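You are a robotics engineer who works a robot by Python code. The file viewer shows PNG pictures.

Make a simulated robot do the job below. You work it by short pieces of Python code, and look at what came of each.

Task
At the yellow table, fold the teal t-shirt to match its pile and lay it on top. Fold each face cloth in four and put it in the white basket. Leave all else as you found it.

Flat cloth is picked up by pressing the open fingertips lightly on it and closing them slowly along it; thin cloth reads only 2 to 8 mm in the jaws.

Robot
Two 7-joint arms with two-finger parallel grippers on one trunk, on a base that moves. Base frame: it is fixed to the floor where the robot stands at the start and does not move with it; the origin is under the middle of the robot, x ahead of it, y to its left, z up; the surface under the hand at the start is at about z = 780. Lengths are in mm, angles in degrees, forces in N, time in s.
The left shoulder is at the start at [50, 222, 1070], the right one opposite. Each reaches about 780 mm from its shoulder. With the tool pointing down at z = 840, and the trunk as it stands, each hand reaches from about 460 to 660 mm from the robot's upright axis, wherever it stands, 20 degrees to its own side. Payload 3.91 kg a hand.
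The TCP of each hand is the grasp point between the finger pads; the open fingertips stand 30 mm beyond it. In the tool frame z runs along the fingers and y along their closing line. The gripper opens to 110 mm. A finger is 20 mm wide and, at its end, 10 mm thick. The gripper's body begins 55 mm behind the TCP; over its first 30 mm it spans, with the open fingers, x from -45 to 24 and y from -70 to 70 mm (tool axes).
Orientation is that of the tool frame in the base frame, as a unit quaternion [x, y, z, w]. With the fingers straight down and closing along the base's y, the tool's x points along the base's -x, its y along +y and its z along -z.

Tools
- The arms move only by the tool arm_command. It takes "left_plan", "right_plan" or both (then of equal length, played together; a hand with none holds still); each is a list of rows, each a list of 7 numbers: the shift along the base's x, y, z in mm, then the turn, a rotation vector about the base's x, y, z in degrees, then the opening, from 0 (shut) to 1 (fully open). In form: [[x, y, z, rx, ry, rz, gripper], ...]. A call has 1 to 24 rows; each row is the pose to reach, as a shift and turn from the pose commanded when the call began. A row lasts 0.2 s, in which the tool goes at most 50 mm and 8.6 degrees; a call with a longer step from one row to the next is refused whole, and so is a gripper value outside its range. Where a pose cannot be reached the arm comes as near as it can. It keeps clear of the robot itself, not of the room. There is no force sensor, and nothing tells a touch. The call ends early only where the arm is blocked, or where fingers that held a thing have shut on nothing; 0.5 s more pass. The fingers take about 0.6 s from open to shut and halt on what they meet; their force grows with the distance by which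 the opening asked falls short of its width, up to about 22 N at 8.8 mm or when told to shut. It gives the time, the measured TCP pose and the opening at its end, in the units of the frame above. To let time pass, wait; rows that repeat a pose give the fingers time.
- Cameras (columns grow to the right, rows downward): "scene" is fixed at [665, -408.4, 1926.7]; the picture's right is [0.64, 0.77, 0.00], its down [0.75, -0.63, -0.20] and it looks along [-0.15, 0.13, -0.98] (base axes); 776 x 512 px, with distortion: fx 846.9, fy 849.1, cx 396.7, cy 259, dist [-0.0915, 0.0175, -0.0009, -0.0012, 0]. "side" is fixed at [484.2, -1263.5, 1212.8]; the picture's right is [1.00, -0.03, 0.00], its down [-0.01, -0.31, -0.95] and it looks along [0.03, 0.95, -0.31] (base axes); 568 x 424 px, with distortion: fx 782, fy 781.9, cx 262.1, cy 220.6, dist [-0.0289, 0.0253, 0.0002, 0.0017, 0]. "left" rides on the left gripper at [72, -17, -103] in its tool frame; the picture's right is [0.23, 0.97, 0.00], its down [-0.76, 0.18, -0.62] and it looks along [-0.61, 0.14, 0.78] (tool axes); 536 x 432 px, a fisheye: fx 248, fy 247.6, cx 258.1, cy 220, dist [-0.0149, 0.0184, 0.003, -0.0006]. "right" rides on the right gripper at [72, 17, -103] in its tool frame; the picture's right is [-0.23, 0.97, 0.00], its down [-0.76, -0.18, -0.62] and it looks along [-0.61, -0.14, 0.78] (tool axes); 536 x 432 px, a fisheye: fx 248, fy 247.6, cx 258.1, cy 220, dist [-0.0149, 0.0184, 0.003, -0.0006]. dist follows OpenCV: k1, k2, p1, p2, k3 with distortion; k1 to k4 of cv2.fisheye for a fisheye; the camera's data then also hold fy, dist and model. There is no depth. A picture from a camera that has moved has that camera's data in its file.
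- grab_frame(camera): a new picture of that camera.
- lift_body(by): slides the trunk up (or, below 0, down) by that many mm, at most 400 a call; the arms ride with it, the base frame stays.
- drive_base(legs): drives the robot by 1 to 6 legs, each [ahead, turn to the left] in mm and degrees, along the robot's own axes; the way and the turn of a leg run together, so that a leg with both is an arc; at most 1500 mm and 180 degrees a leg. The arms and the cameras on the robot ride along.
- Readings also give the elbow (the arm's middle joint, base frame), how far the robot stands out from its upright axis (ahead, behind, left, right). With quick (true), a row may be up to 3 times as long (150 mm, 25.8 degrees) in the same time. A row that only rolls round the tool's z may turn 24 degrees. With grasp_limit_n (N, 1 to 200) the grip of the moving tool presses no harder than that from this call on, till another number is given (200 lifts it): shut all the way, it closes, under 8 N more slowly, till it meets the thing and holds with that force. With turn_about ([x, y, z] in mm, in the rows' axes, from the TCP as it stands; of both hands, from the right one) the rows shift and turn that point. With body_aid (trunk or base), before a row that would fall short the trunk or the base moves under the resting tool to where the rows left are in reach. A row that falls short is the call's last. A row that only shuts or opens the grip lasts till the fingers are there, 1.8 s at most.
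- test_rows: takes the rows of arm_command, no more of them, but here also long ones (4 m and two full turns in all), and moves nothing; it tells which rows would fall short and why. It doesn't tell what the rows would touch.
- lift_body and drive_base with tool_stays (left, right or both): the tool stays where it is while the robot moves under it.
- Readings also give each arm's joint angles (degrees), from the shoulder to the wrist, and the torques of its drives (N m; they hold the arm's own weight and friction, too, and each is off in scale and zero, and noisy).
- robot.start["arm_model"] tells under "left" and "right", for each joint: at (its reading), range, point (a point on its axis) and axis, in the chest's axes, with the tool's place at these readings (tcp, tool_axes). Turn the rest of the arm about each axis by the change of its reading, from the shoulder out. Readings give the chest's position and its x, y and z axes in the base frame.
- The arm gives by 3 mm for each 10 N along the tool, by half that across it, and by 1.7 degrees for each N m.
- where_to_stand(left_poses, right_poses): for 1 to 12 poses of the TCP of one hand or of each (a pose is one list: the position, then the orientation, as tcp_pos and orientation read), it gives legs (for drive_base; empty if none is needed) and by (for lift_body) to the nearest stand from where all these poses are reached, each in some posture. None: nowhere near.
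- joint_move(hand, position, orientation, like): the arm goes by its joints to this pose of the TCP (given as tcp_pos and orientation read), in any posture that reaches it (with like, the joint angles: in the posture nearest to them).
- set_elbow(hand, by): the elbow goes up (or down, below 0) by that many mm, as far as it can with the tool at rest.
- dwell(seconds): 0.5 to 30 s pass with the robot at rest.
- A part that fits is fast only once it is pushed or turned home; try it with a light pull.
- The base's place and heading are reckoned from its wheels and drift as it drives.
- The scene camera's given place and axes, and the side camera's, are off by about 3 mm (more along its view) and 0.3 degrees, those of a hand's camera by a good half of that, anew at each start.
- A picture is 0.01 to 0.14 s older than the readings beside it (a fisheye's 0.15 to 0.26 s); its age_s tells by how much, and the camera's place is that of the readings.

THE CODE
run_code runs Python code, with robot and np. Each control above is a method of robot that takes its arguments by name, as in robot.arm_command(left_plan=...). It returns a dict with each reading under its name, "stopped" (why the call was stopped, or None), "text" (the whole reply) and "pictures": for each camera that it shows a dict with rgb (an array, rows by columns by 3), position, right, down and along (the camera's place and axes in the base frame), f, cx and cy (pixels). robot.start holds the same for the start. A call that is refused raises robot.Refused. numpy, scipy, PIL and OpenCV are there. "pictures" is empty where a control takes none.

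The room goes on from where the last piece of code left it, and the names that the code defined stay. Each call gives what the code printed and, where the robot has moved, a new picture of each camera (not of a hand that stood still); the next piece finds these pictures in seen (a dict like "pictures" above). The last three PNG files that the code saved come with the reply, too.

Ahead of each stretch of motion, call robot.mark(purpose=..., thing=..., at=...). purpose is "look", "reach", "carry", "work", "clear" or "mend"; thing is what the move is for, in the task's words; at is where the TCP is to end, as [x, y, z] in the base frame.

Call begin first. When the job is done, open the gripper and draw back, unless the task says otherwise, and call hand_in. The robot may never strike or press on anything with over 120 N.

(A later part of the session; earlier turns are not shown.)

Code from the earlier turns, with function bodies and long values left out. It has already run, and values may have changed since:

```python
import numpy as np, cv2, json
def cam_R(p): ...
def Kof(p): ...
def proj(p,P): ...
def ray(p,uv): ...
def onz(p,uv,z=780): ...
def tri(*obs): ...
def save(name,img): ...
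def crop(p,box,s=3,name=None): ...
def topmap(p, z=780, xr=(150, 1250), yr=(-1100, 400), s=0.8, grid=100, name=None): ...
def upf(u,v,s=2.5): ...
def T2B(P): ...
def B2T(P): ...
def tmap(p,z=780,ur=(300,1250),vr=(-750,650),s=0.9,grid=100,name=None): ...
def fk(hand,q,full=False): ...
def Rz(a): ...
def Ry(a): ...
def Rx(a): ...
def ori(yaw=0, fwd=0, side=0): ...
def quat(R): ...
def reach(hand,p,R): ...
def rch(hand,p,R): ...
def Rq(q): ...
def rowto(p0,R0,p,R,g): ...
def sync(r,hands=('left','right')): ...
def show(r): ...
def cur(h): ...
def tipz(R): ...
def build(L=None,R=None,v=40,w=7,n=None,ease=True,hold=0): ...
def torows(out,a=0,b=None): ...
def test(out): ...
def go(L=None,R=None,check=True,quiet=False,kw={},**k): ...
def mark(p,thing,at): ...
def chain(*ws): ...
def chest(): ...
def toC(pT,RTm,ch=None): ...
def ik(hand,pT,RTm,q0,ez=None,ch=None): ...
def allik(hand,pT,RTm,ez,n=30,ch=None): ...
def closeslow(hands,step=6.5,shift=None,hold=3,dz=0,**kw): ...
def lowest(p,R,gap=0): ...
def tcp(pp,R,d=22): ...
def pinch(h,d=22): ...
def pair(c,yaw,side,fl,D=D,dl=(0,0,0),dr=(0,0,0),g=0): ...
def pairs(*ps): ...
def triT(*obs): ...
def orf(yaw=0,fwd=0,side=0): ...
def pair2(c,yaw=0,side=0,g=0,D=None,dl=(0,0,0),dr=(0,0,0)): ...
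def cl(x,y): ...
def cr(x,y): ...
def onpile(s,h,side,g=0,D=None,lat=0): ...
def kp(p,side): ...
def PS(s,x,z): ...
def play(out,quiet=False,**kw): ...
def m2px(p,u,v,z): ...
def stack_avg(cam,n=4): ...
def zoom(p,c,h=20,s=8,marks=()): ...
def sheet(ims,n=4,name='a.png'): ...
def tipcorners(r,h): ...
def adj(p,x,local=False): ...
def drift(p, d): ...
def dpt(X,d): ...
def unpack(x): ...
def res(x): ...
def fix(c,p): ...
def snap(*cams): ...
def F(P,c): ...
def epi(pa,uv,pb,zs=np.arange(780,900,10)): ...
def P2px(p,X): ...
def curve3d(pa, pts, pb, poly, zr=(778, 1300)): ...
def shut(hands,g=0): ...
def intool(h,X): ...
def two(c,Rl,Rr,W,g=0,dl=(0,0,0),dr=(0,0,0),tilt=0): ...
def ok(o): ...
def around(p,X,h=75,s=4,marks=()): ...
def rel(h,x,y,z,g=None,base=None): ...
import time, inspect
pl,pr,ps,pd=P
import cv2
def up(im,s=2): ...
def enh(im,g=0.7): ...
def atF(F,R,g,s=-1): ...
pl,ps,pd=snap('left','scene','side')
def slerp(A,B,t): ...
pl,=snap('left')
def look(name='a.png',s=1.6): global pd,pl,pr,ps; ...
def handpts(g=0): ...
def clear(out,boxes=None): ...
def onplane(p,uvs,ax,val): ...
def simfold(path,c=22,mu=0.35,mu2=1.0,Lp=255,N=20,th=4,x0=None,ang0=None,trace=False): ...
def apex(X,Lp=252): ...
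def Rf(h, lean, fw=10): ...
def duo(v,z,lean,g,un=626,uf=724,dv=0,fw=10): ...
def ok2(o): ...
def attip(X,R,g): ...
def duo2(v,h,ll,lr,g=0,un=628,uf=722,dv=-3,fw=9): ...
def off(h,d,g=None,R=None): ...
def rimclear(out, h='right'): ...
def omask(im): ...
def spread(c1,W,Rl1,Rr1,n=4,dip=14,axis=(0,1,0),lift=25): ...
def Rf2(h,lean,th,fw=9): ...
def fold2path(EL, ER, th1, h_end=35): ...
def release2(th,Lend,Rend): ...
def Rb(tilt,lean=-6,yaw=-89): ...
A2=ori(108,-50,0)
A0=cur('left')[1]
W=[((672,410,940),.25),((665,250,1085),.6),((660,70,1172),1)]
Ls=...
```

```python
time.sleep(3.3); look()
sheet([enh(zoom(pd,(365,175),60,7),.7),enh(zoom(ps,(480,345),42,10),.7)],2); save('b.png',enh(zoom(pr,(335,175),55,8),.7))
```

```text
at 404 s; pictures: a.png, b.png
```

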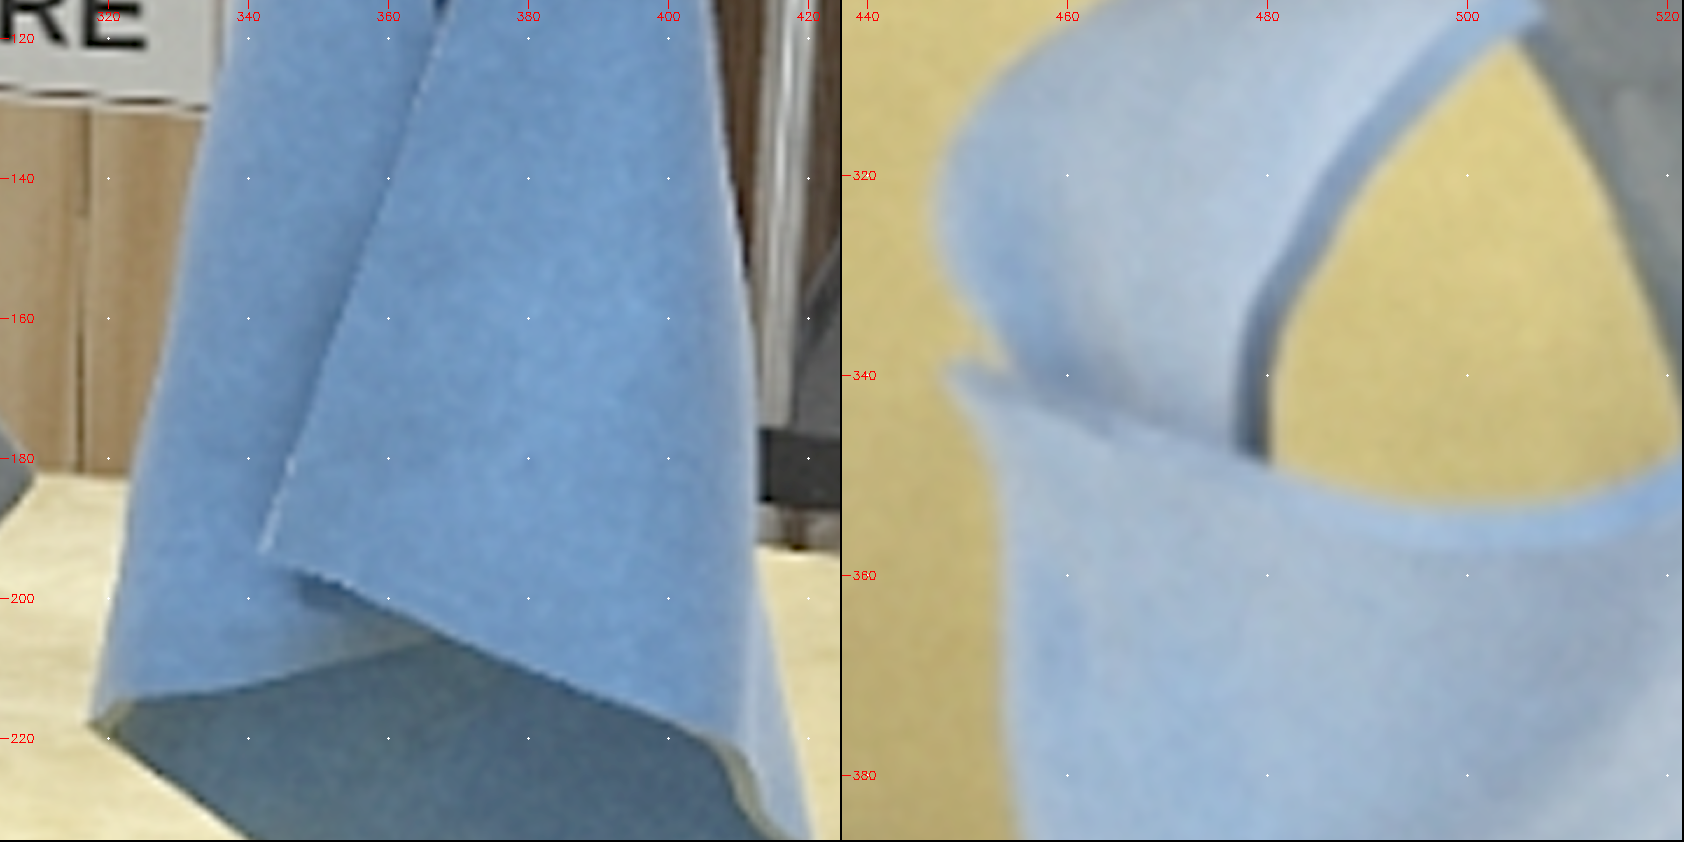

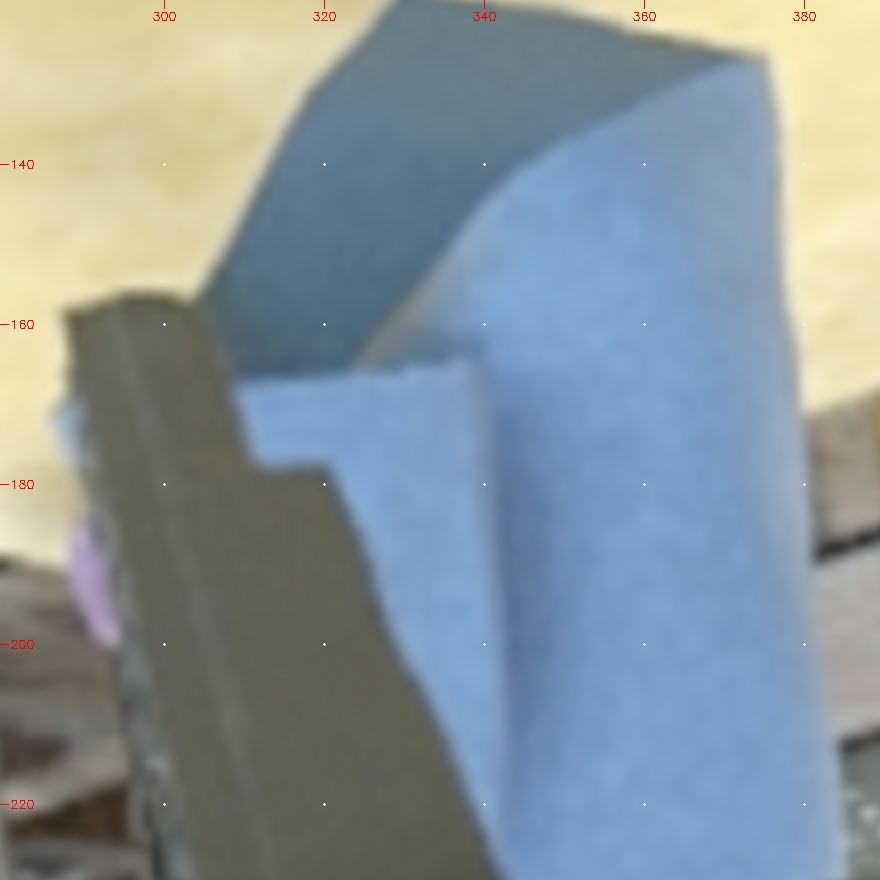

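```python
print(triT((pd,(342,193)),(ps,(448,339)),(pr,(339,164.5))))
top_d=[(342,193),(346,180),(352,162),(359,142),(368,118),(378,90),(388,60),(393,40)]
print('top',curve3d(pr,[(340,172),(341,185),(342.5,200),(342.5,215),(342,228)],pd,top_d,(900,1100)))
print('top2',curve3d(pd,top_d,ps,[(448,339),(457,342),(468,346),(480,350),(495,354.5),(510,354.5),(522,350),(532,341)],(900,1180)))
print('bot',curve3d(pr,[(332,166),(322,167),(310,168)],pd,[(342,193),(352,198),(367,205),(385,213),(402,219)],(860,980)))
print('inner',curve3d(pr,[(372,127),(360,133),(345,141),(338,148),(331,157),(324,165)],pd,[(318,218),(324,214),(338,213),(352,210),(367,205)],(840,980)))
print('ea top',curve3d(pd,[(358,30),(358,60),(362,90),(366,112)],ps,[(505,304),(492,315),(483,327),(479,337),(479,348)],(950,1180)))
```

```text
(array([689.9, -11.9, 930.7]), [[-0.4, 0.0], [0.2, 0.4], [0.1, 0.1]])
top [[ 6.922e+02 -9.500e+00  9.393e+02  2.000e-01]
 [ 6.963e+02 -7.400e+00  9.550e+02  4.000e-01]
 [ 7.005e+02 -4.100e+00  9.728e+02  3.000e-01]
 [ 7.058e+02 -2.500e+00  9.906e+02  1.000e-01]
 [ 7.103e+02 -2.100e+00  1.006e+03  0.000e+00]]
top2 [[ 6.9020e+02 -1.1100e+01  9.3060e+02  2.0000e-01]
 [ 6.9430e+02 -8.7000e+00  9.4790e+02  0.0000e+00]
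 [ 7.0050e+02 -5.6000e+00  9.7170e+02  2.0000e-01]
 [ 7.0750e+02 -1.3000e+00  9.9770e+02  1.0000e-01]
 [ 7.1630e+02  4.6000e+00  1.0283e+03  2.0000e-01]
 [ 7.2590e+02  1.1400e+01  1.0634e+03  1.0000e-01]
 [ 7.3440e+02  2.1300e+01  1.1000e+03  2.0000e-01]
 [ 7.3640e+02  3.4900e+01  1.1236e+03  3.0000e-01]]
bot [[ 6.955e+02 -2.200e+01  9.329e+02  0.000e+00]
 [ 7.052e+02 -3.010e+01  9.324e+02  0.000e+00]
 [ 7.192e+02 -3.490e+01  9.294e+02  1.000e-01]]
inner [[6.428e+02 3.970e+01 8.754e+02 0.000e+00]
 [6.571e+02 1.460e+01 8.892e+02 1.000e-01]
 [6.772e+02 1.100e+00 8.977e+02 1.000e-01]
 [6.914e+02 5.700e+00 9.006e+02 1.000e-01]
 [7.075e+02 1.140e+01 9.060e+02 1.000e-01]
 [7.198e+02 8.500e+00 9.141e+02 1.500e+00]]
ea top [[6.9360e+02 2.4100e+01 1.1353e+03 1.0000e-01]
 [6.9710e+02 1.6800e+01 1.0988e+03 2.0000e-01]
 [7.0600e+02 8.5000e+00 1.0626e+03 1.0000e-01]
 [7.1240e+02 8.6000e+00 1.0350e+03 1.0000e-01]]
at 404 s; pictures: none, as the robot has not moved
```

```python
B=ori(18,66,0); z=B[:,2]; y=B[:,1]; x=B[:,0]; g=28
Cn=np.array([690,-11.5,931.])
# corner at tool x=+14, z=+5, 6 mm from the +y finger
Tc=Cn-14*x-5*z-(g/2-7)*y
M=slerp(cur('right')[1],B,.65)
Rs=[(np.array([630,-95,990.]),M,32),(Tc-42*z,B,g)]
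R2=[(Tc,B,g)]
o=build(R=Rs+R2); print(ok2(o),Tc)
mark('reach','blue face cloth',Tc)
go(R=Rs,v=22,w=6)
look(); sheet([enh(zoom(pr,(265,160),70,6),.7),enh(zoom(ps,(450,325),52,8),.7)],2)
```

```text
(True, '10 rows: every row is in reach') [693.23456565 -17.80926148 945.82331962]
10 rows: every row is in reach
t=406.3 stopped=None
left: T[ 698.4   42.6 1186.8] err[-0.5  0.5  0.1] z[ 0.73  0.13 -0.67] y[ 0.17 -0.99 -0.  ] gap 2.6 q[136.9, 27.0, -96.5, 102.4, -94.3, 92.1, 83.5] elb[ 482.  292. 1269.] tq[10.86, -0.67, 5.58, -3.17, -0.89, 0.22, -0.12]
right: T[656.5 -29.6 963.1] err[-0.2  0.1  0.2] z[ 0.87  0.28 -0.4 ] y[-0.31  0.95  0.  ] gap 29.6 q[76.0, 22.0, -85.1, 130.2, 13.8, -90.5, 81.5] elb[ 546. -364. 1004.] tq[10.31, 0.02, 5.8, 1.24, -0.77, 0.27, -0.11]
base T[234.7 -39.9] hd -2.2 chest z 1070.4
at 406 s; pictures: scene, right, side, a.png
```

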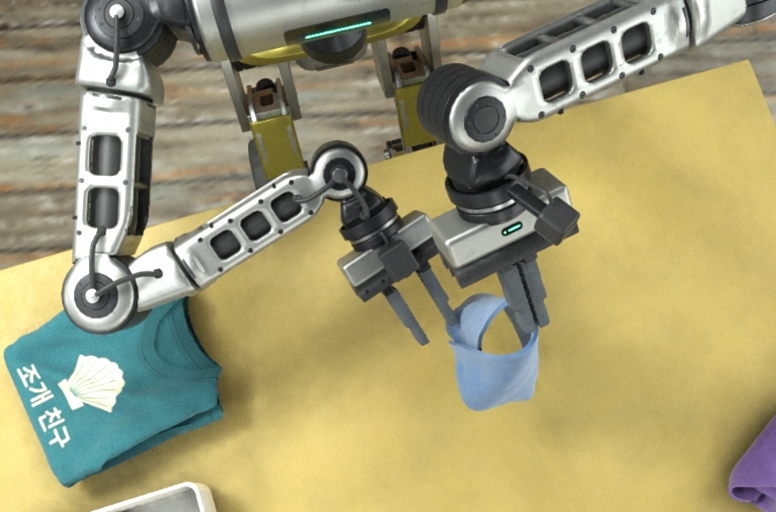

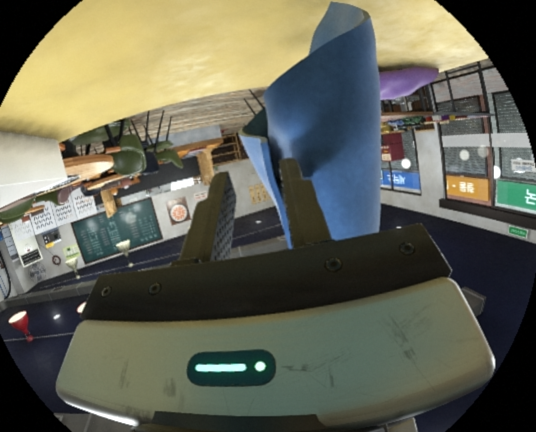

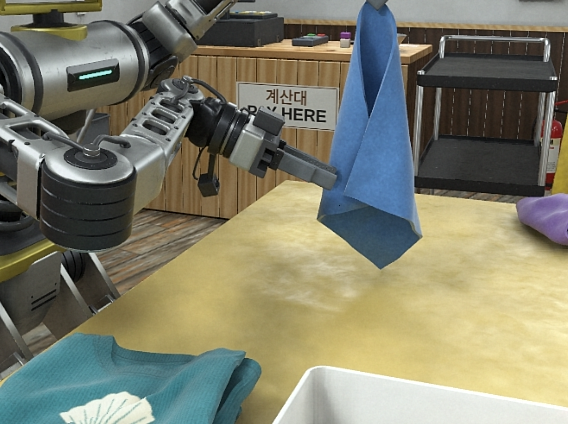

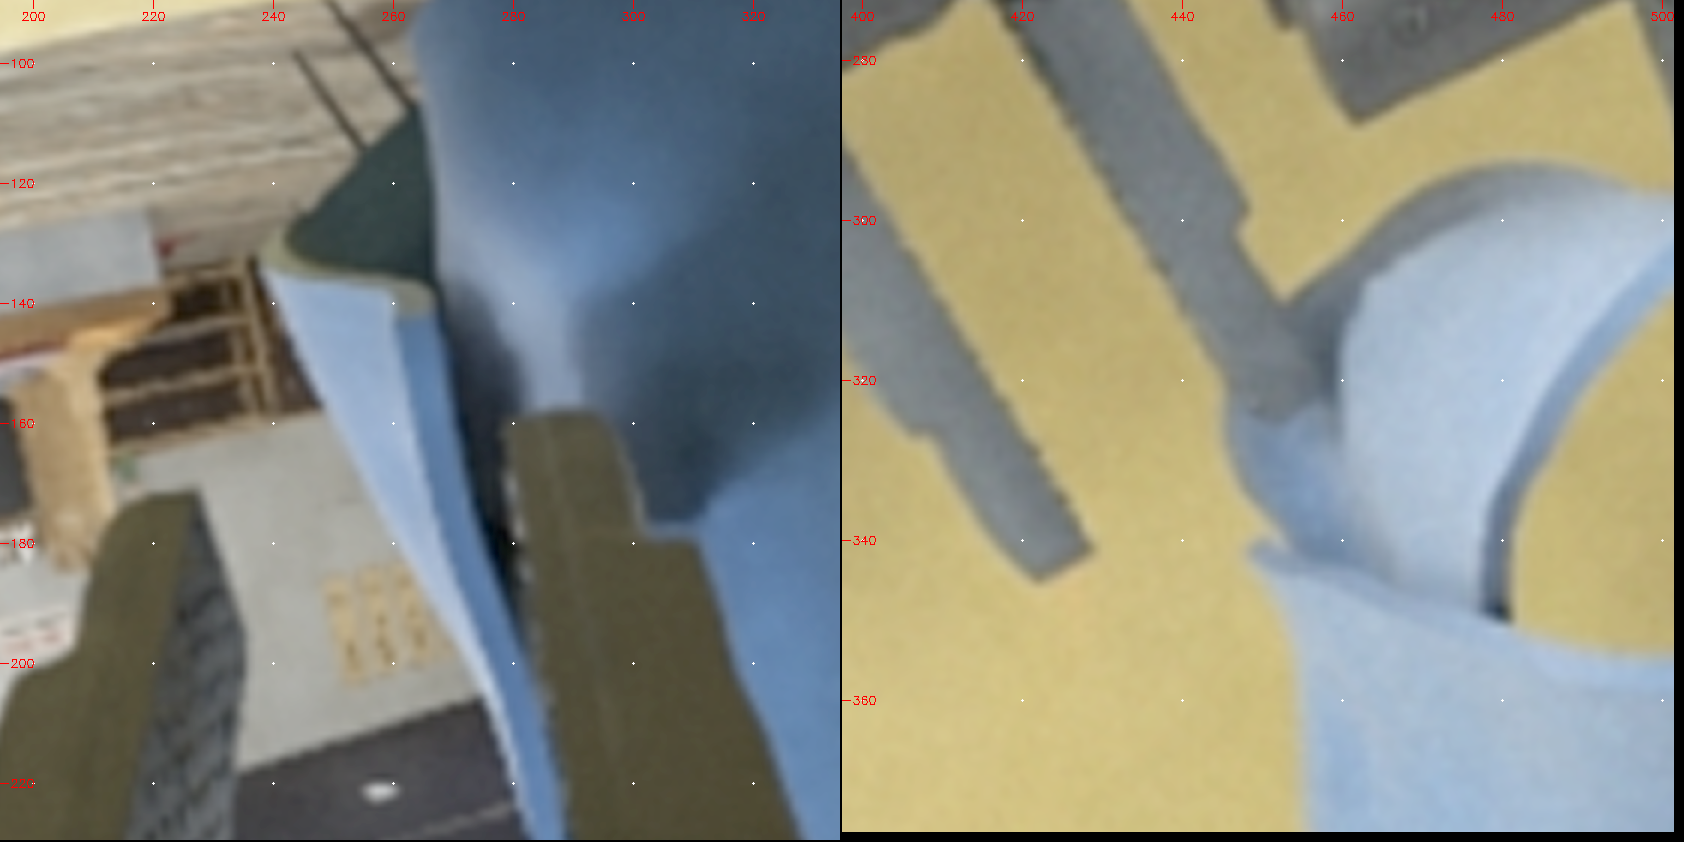

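```python
X=triT((pr,(263.5,142)),(ps,(448.5,341))); print(X,intool('right',X[0]))
Tc=X[0]-14*x-5*z-(g/2-6.5)*y
go(R=[(Tc,B,g)],v=10)
look(); sheet([enh(zoom(pr,(265,175),70,6),.7),enh(zoom(ps,(460,340),52,8),.7)],2)
```

```text
(array([691.5, -10.2, 930.1]), [[-2.8, 0.3], [1.3, -0.7]]) [[14.1  7.8 49. ]]
6 rows: every row is in reach
t=407.9 stopped=None
left: T[ 698.6   42.6 1186.6] err[-0.3  0.4 -0.1] z[ 0.73  0.13 -0.67] y[ 0.17 -0.98 -0.  ] gap 2.6 q[136.9, 27.0, -96.5, 102.4, -94.3, 92.1, 83.5] elb[ 482.  292. 1269.] tq[11.02, -0.43, 5.53, -3.07, -0.8, 0.28, -0.12]
right: T[695.  -17.6 944.4] err[ 0.1 -0.6 -0.5] z[ 0.87  0.29 -0.41] y[-0.31  0.95 -0.  ] gap 29.6 q[74.3, 20.9, -85.8, 121.2, 11.9, -82.5, 79.7] elb[ 546. -359.  995.] tq[11.72, -0.38, 6.0, 1.54, -0.76, 0.28, -0.1]
base T[234.7 -39.9] hd -2.2 chest z 1070.4
at 408 s; pictures: scene, right, side, a.png
```

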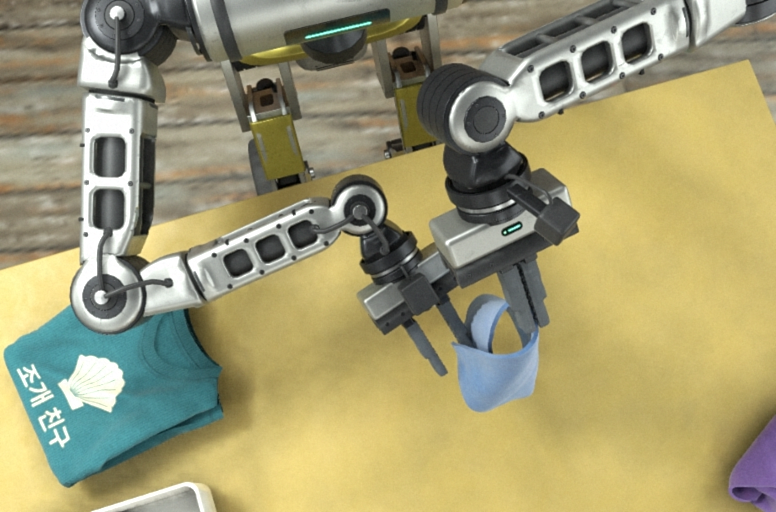

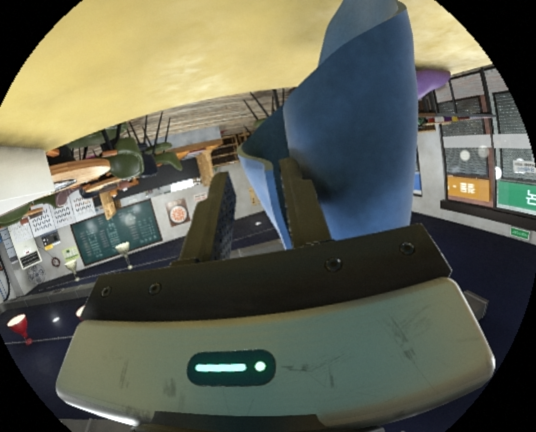

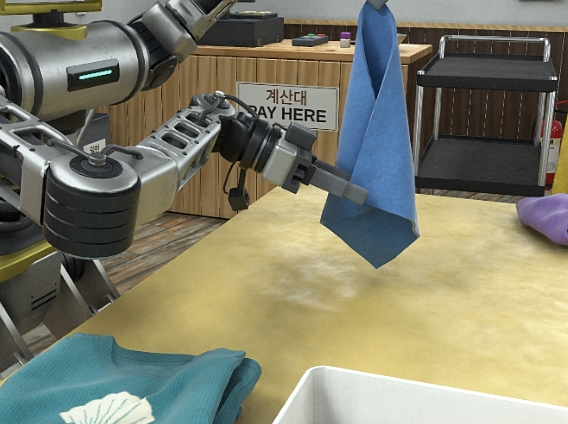

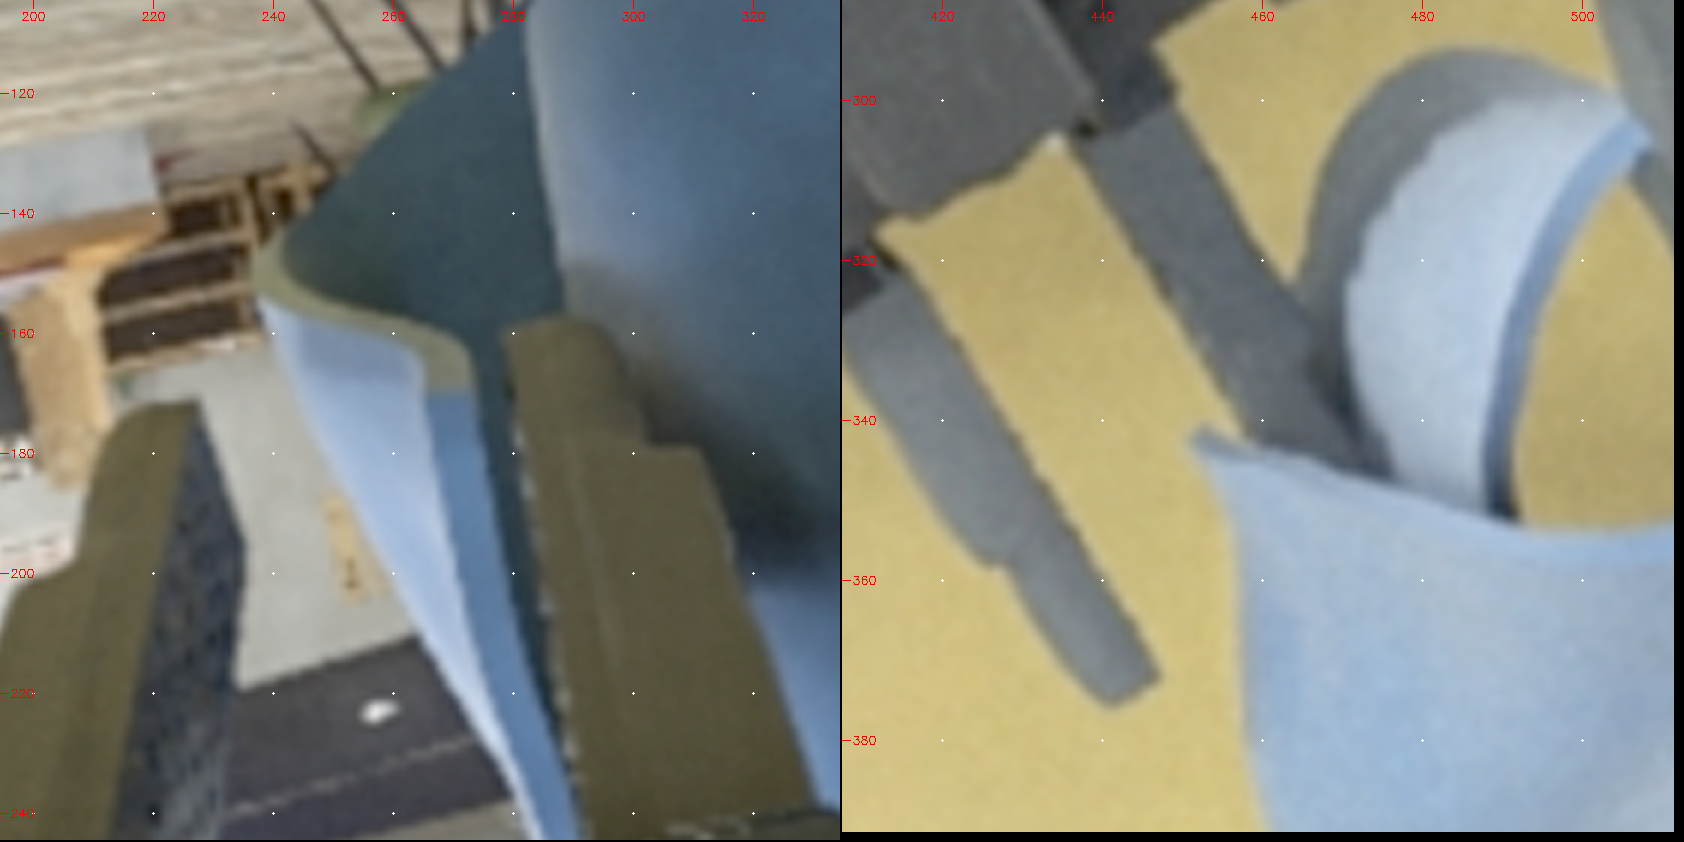

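```python
X=triT((pr,(269,170)),(ps,(452,342))); print(X,intool('right',X[0]))
p,Rm,g=cur('right')
closeslow(['right'],step=14,hold=0,shift={'right':Rm@np.array([-1,4,1.])})
Rl0,Rr0=ori(90,-58,0),ori(90,4,0)
Ls,Rs=spread((610,0,1064),240,Ry(-10)@Rl0,Ry(-10)@Rr0)
mark('work','blue face cloth',Ls[-1][0])
go(Ls,Rs,v=22,w=5,hold=2)
look(); sheet([enh(zoom(pd,(285,185),140,3)),enh(crop(ps,(300,150,600,340),3))],2)
```

```text
(array([693.8,  -7.3, 928.5]), [[-1.9, 0.1], [0.7, -0.4]]) [[14.2  9.5  8.5]]
t=409.0 stopped=None
left: T[ 698.5   42.7 1186.6] err[-0.4  0.5 -0.1] z[ 0.73  0.13 -0.67] y[ 0.17 -0.98 -0.  ] gap 2.6 q[136.9, 27.0, -96.5, 102.4, -94.3, 92.1, 83.5] elb[ 482.  292. 1269.] tq[11.19, -0.57, 5.25, -3.33, -0.84, 0.27, -0.1]
right: T[695.  -13.3 945.7] err[ 0.1 -0.6  0.3] z[ 0.87  0.29 -0.41] y[-0.31  0.95 -0.  ] gap 2.9 q[74.4, 19.9, -85.6, 120.6, 12.0, -82.9, 79.6] elb[ 547. -354.  995.] tq[11.88, -0.85, 5.92, 1.22, -0.74, 0.13, -0.1]
base T[234.7 -39.9] hd -2.2 chest z 1070.4
24 rows: every row is in reach
t=414.0 stopped=None
left: T[ 607.5  139.1 1075.7] err[-0.5  0.5  0.2] z[ 0.09 -0.85 -0.52] y[-0.98  0.   -0.18] gap 2.6 q[102.8, 79.4, -83.0, 117.2, -38.2, 62.6, -58.7] elb[ 371.  469. 1090.] tq[7.56, -3.09, 6.43, -1.01, 0.43, -0.25, -0.12]
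right: T[ 605.7 -121.7 1085.5] err[-0.5 -0.1 -0.1] z[ 0.17  0.07 -0.98] y[-0.99  0.   -0.17] gap 2.9 q[111.2, 29.5, -74.4, 106.6, 107.0, -102.8, -10.9] elb[ 518. -401. 1173.] tq[10.84, 0.3, 5.26, -1.87, -0.16, 0.11, -0.08]
base T[234.7 -39.9] hd -2.2 chest z 1071.1
at 414 s; pictures: scene, right, left, side, a.png
```

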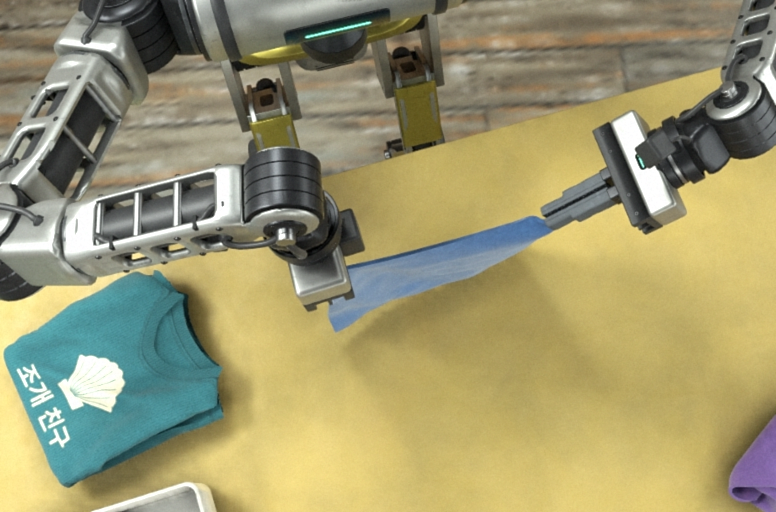

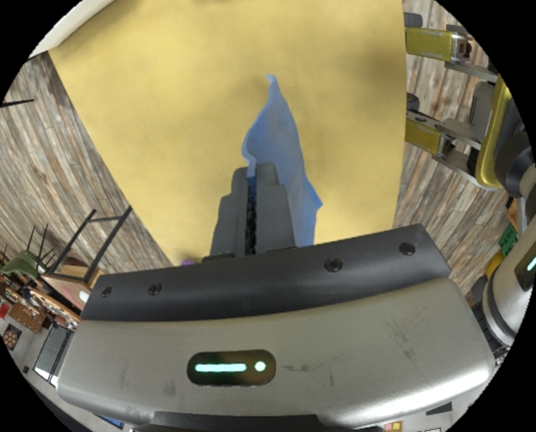

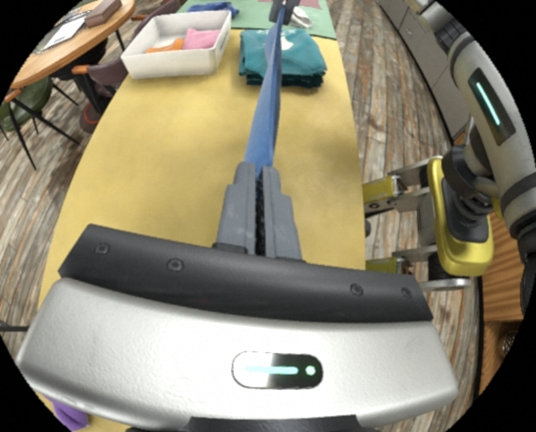

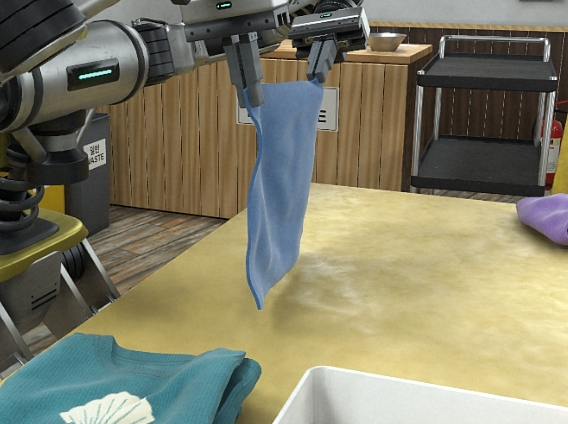

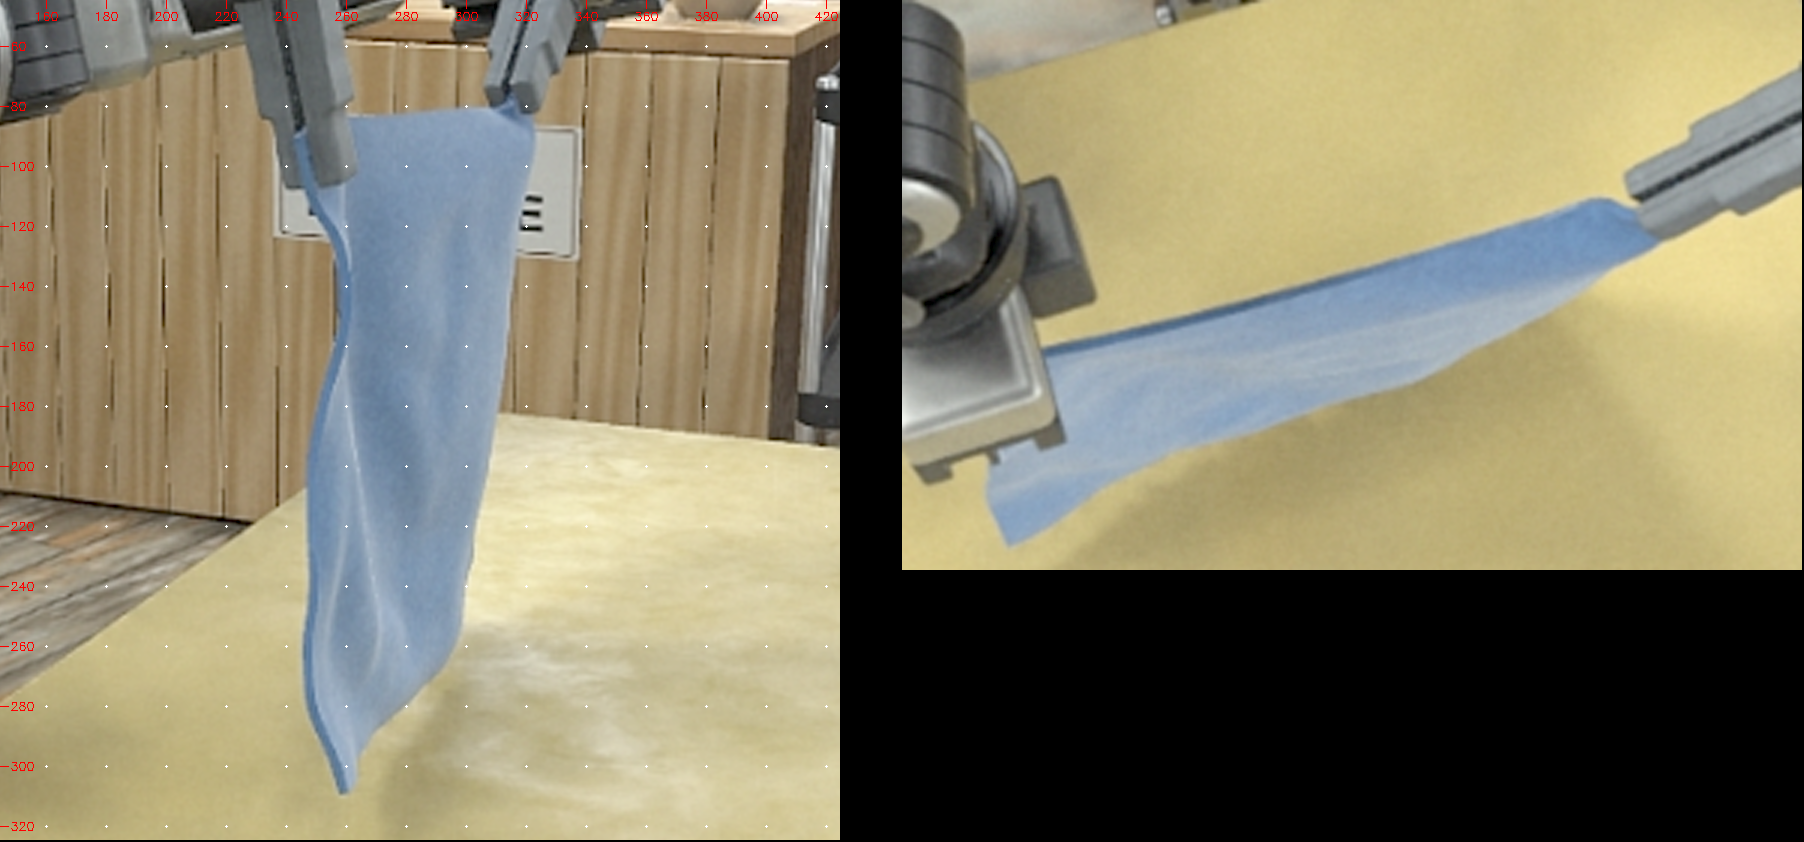

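```python
look()
print(cur('left'),cur('right'))
print(pinch('left'),pinch('right'))
import inspect
```

```text
(array([ 607.97557068,  138.65705812, 1075.4811092 ]), array([[-1.47262006e-01, -9.84807753e-01,  9.20195145e-02],
       [-5.29919264e-01, -3.12910199e-16, -8.48048096e-01],
       [ 8.35164340e-01, -1.73648178e-01, -5.21868600e-01]]), 0.0) (array([ 606.18904605, -121.53464242, 1085.61299384]), array([[ 1.21130845e-02, -9.84807753e-01,  1.73225179e-01],
       [-9.97564050e-01,  9.37491735e-17,  6.97564737e-02],
       [-6.86967162e-02, -1.73648178e-01, -9.82408811e-01]]), 0.0)
[ 610.  120. 1064.] [ 610. -120. 1064.]
at 417 s; pictures: none, as the robot has not moved
```

```python
def up(im,s): return cv2.resize(im,None,fx=s,fy=s,interpolation=cv2.INTER_CUBIC)
sheet([up(pl['rgb'],1.6),up(pr['rgb'],1.6),ps['rgb'],up(pd['rgb'],1.5)],2,'a.png')
sheet([zoom(pd,(300,220),110,4),zoom(ps,(390,330),110,4)],2,'b.png')
```

```text
at 417 s; pictures: a.png, b.png
```

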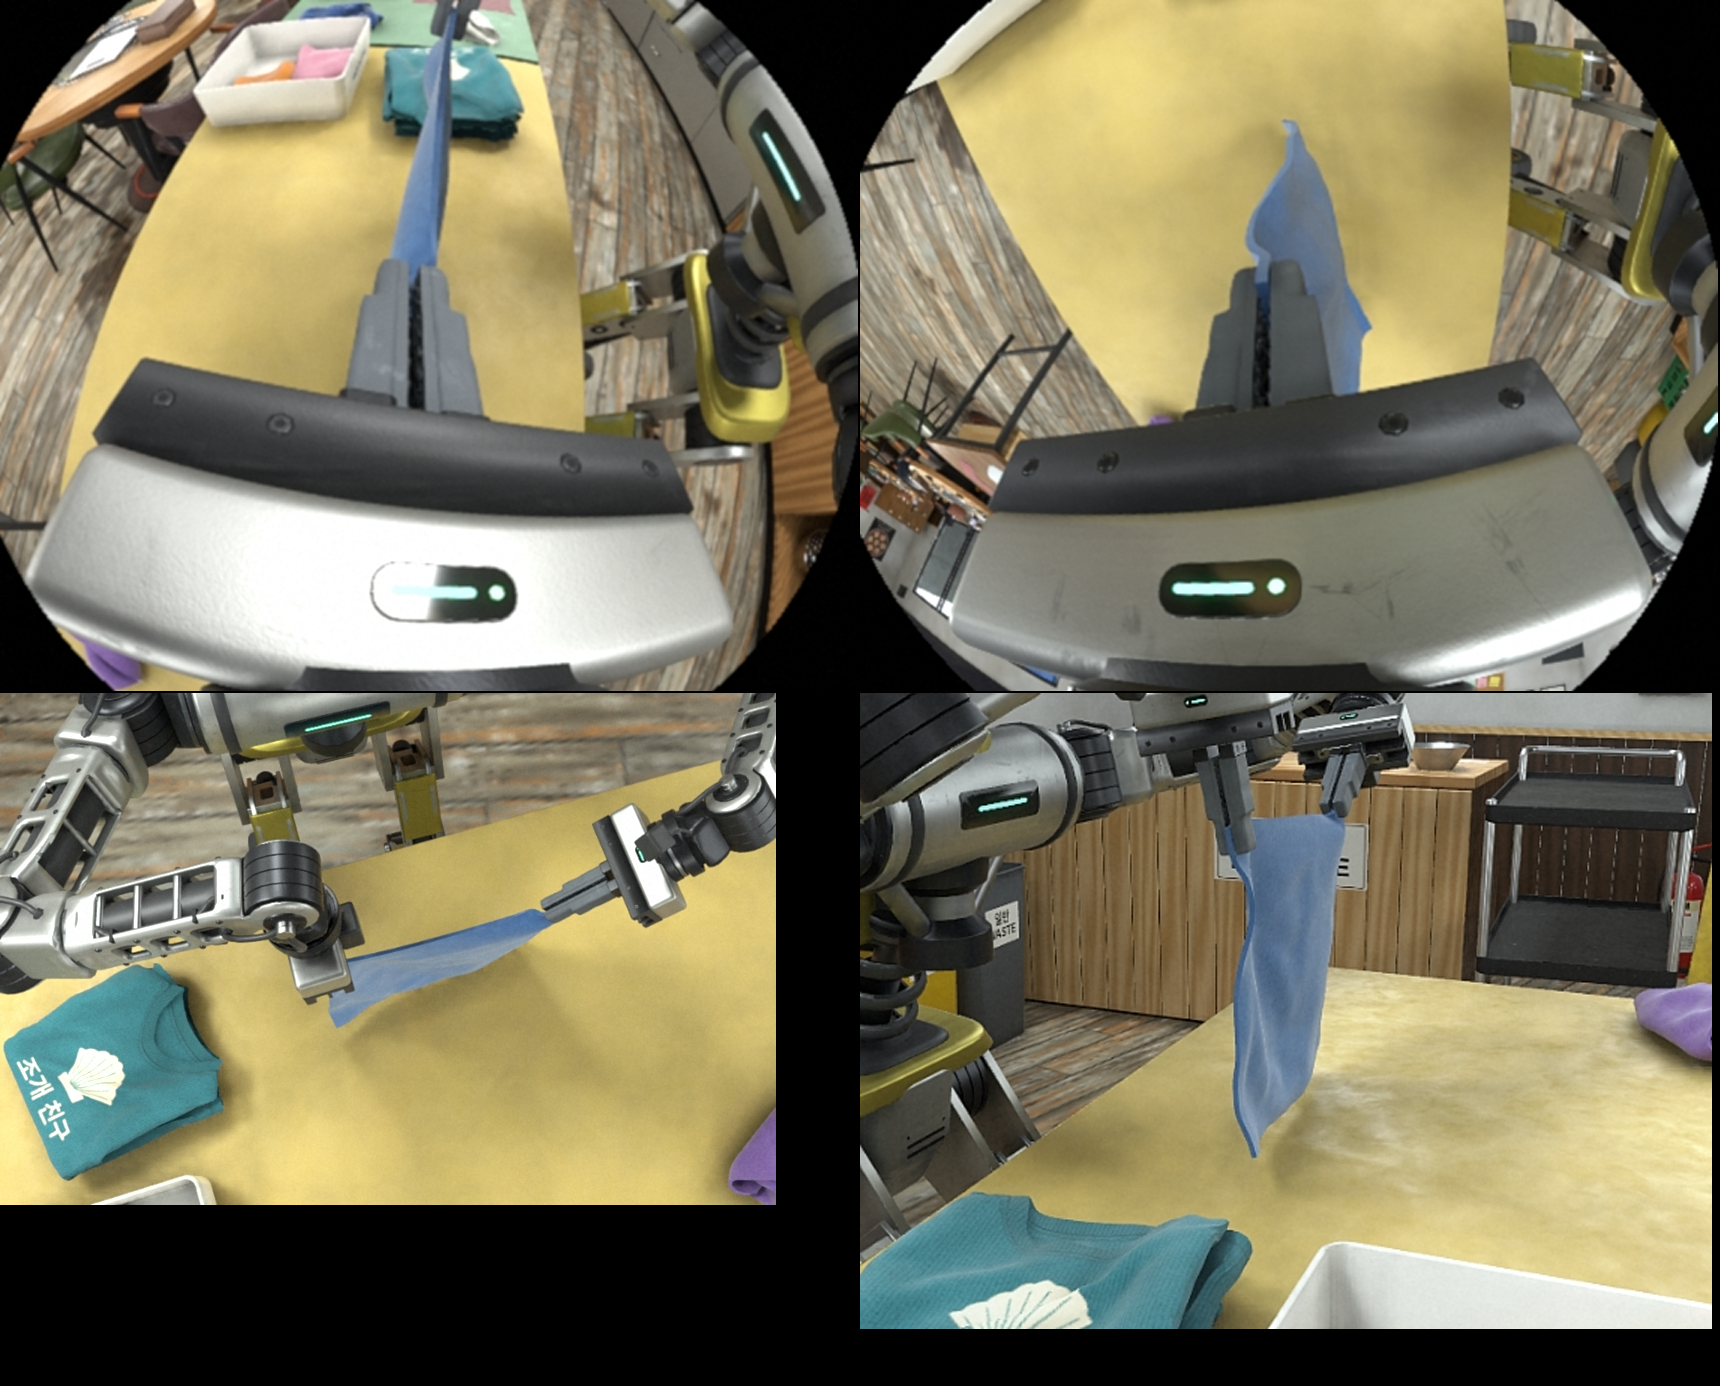

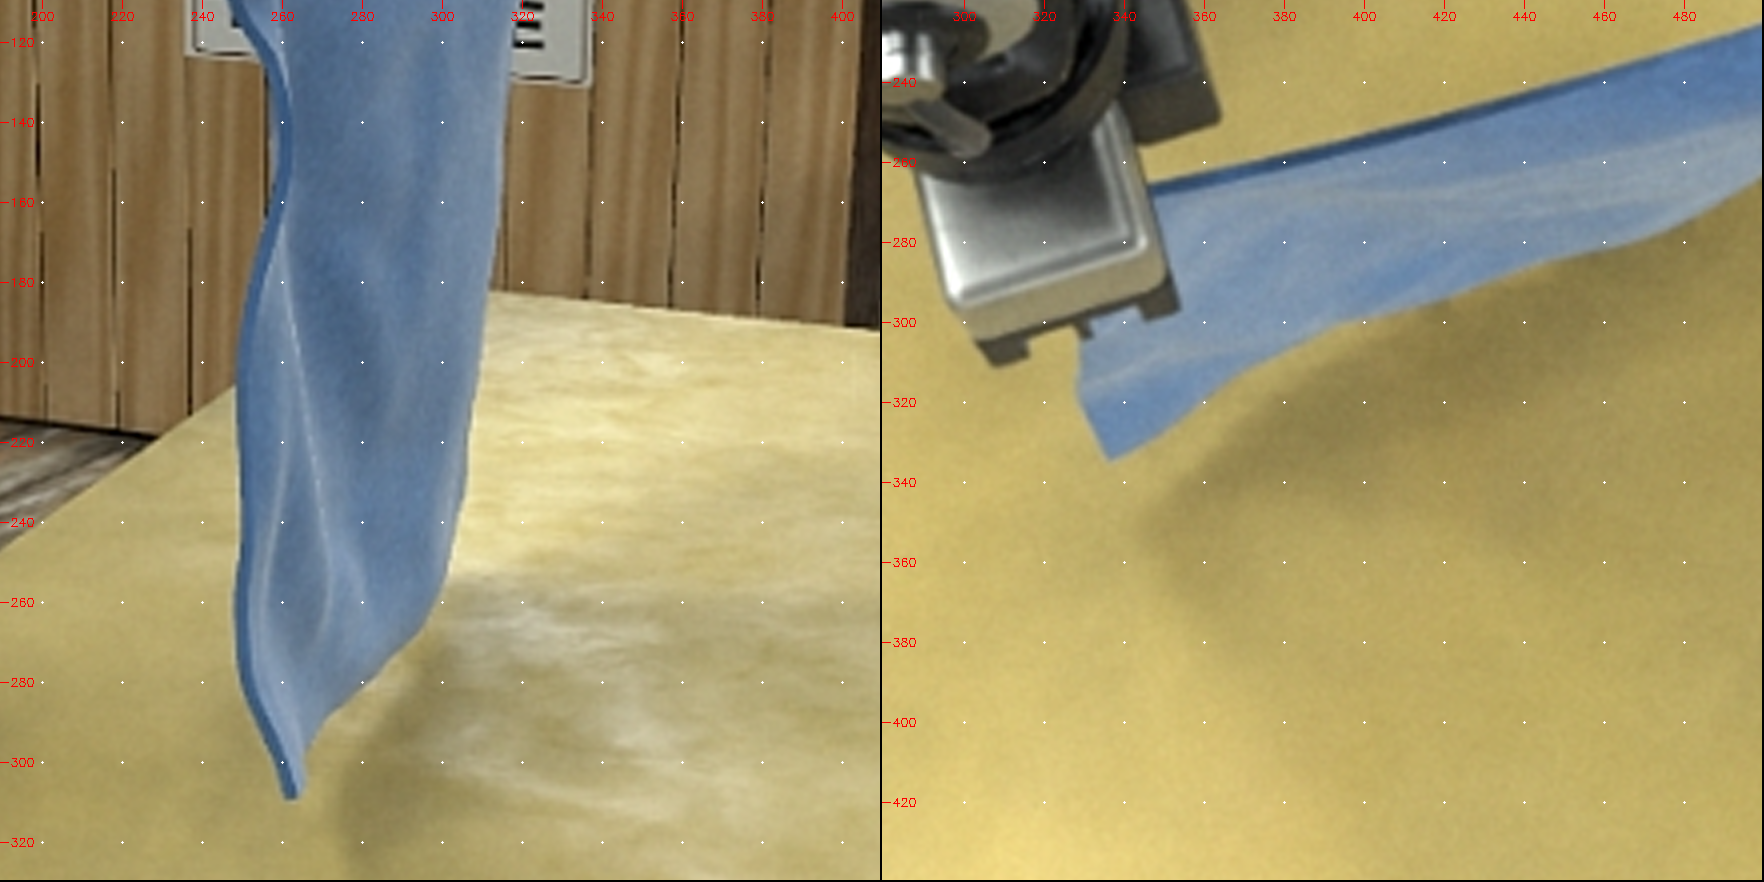

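```python
print(triT((pd,(262,309)),(ps,(336.5,334)),(pr,(268.7,75.6))))
print(onplane(pr,[(319,206)],2,805),onplane(pr,[(319,206)],2,795),onplane(pr,[(319,206)],2,820))
for z in (795,805,820):
    X=onplane(pr,[(319,206)],2,z); print(z,P2px(pd,X),P2px(ps,X),P2px(pl,X))
sheet([zoom(pr,(290,150),100,4),zoom(pl,(262,100),100,4),zoom(ps,(480,250),80,5),zoom(pd,(290,110),50,8)],2,'b.png')
```

```text
(array([ 629. , -138.2,  808.9]), [[-0.2, 0.1], [1.3, -2.0], [-1.8, -1.2]])
[[579.37836396 126.94772635 805.        ]] [[579.62217756 135.66560259 795.        ]] [[579.01264356 113.87091199 820.        ]]
795 [[296.91169202 244.69073275]] [[520.89918063 242.73487121]] [[271.01112477 275.81050353]]
805 [[295.03069537 240.38501341]] [[515.86792065 242.70234881]] [[272.22230251 269.63410915]]
820 [[292.14621987 233.7820863 ]] [[508.14552073 242.65253889]] [[274.11948676 259.84871308]]
at 417 s; pictures: b.png
```

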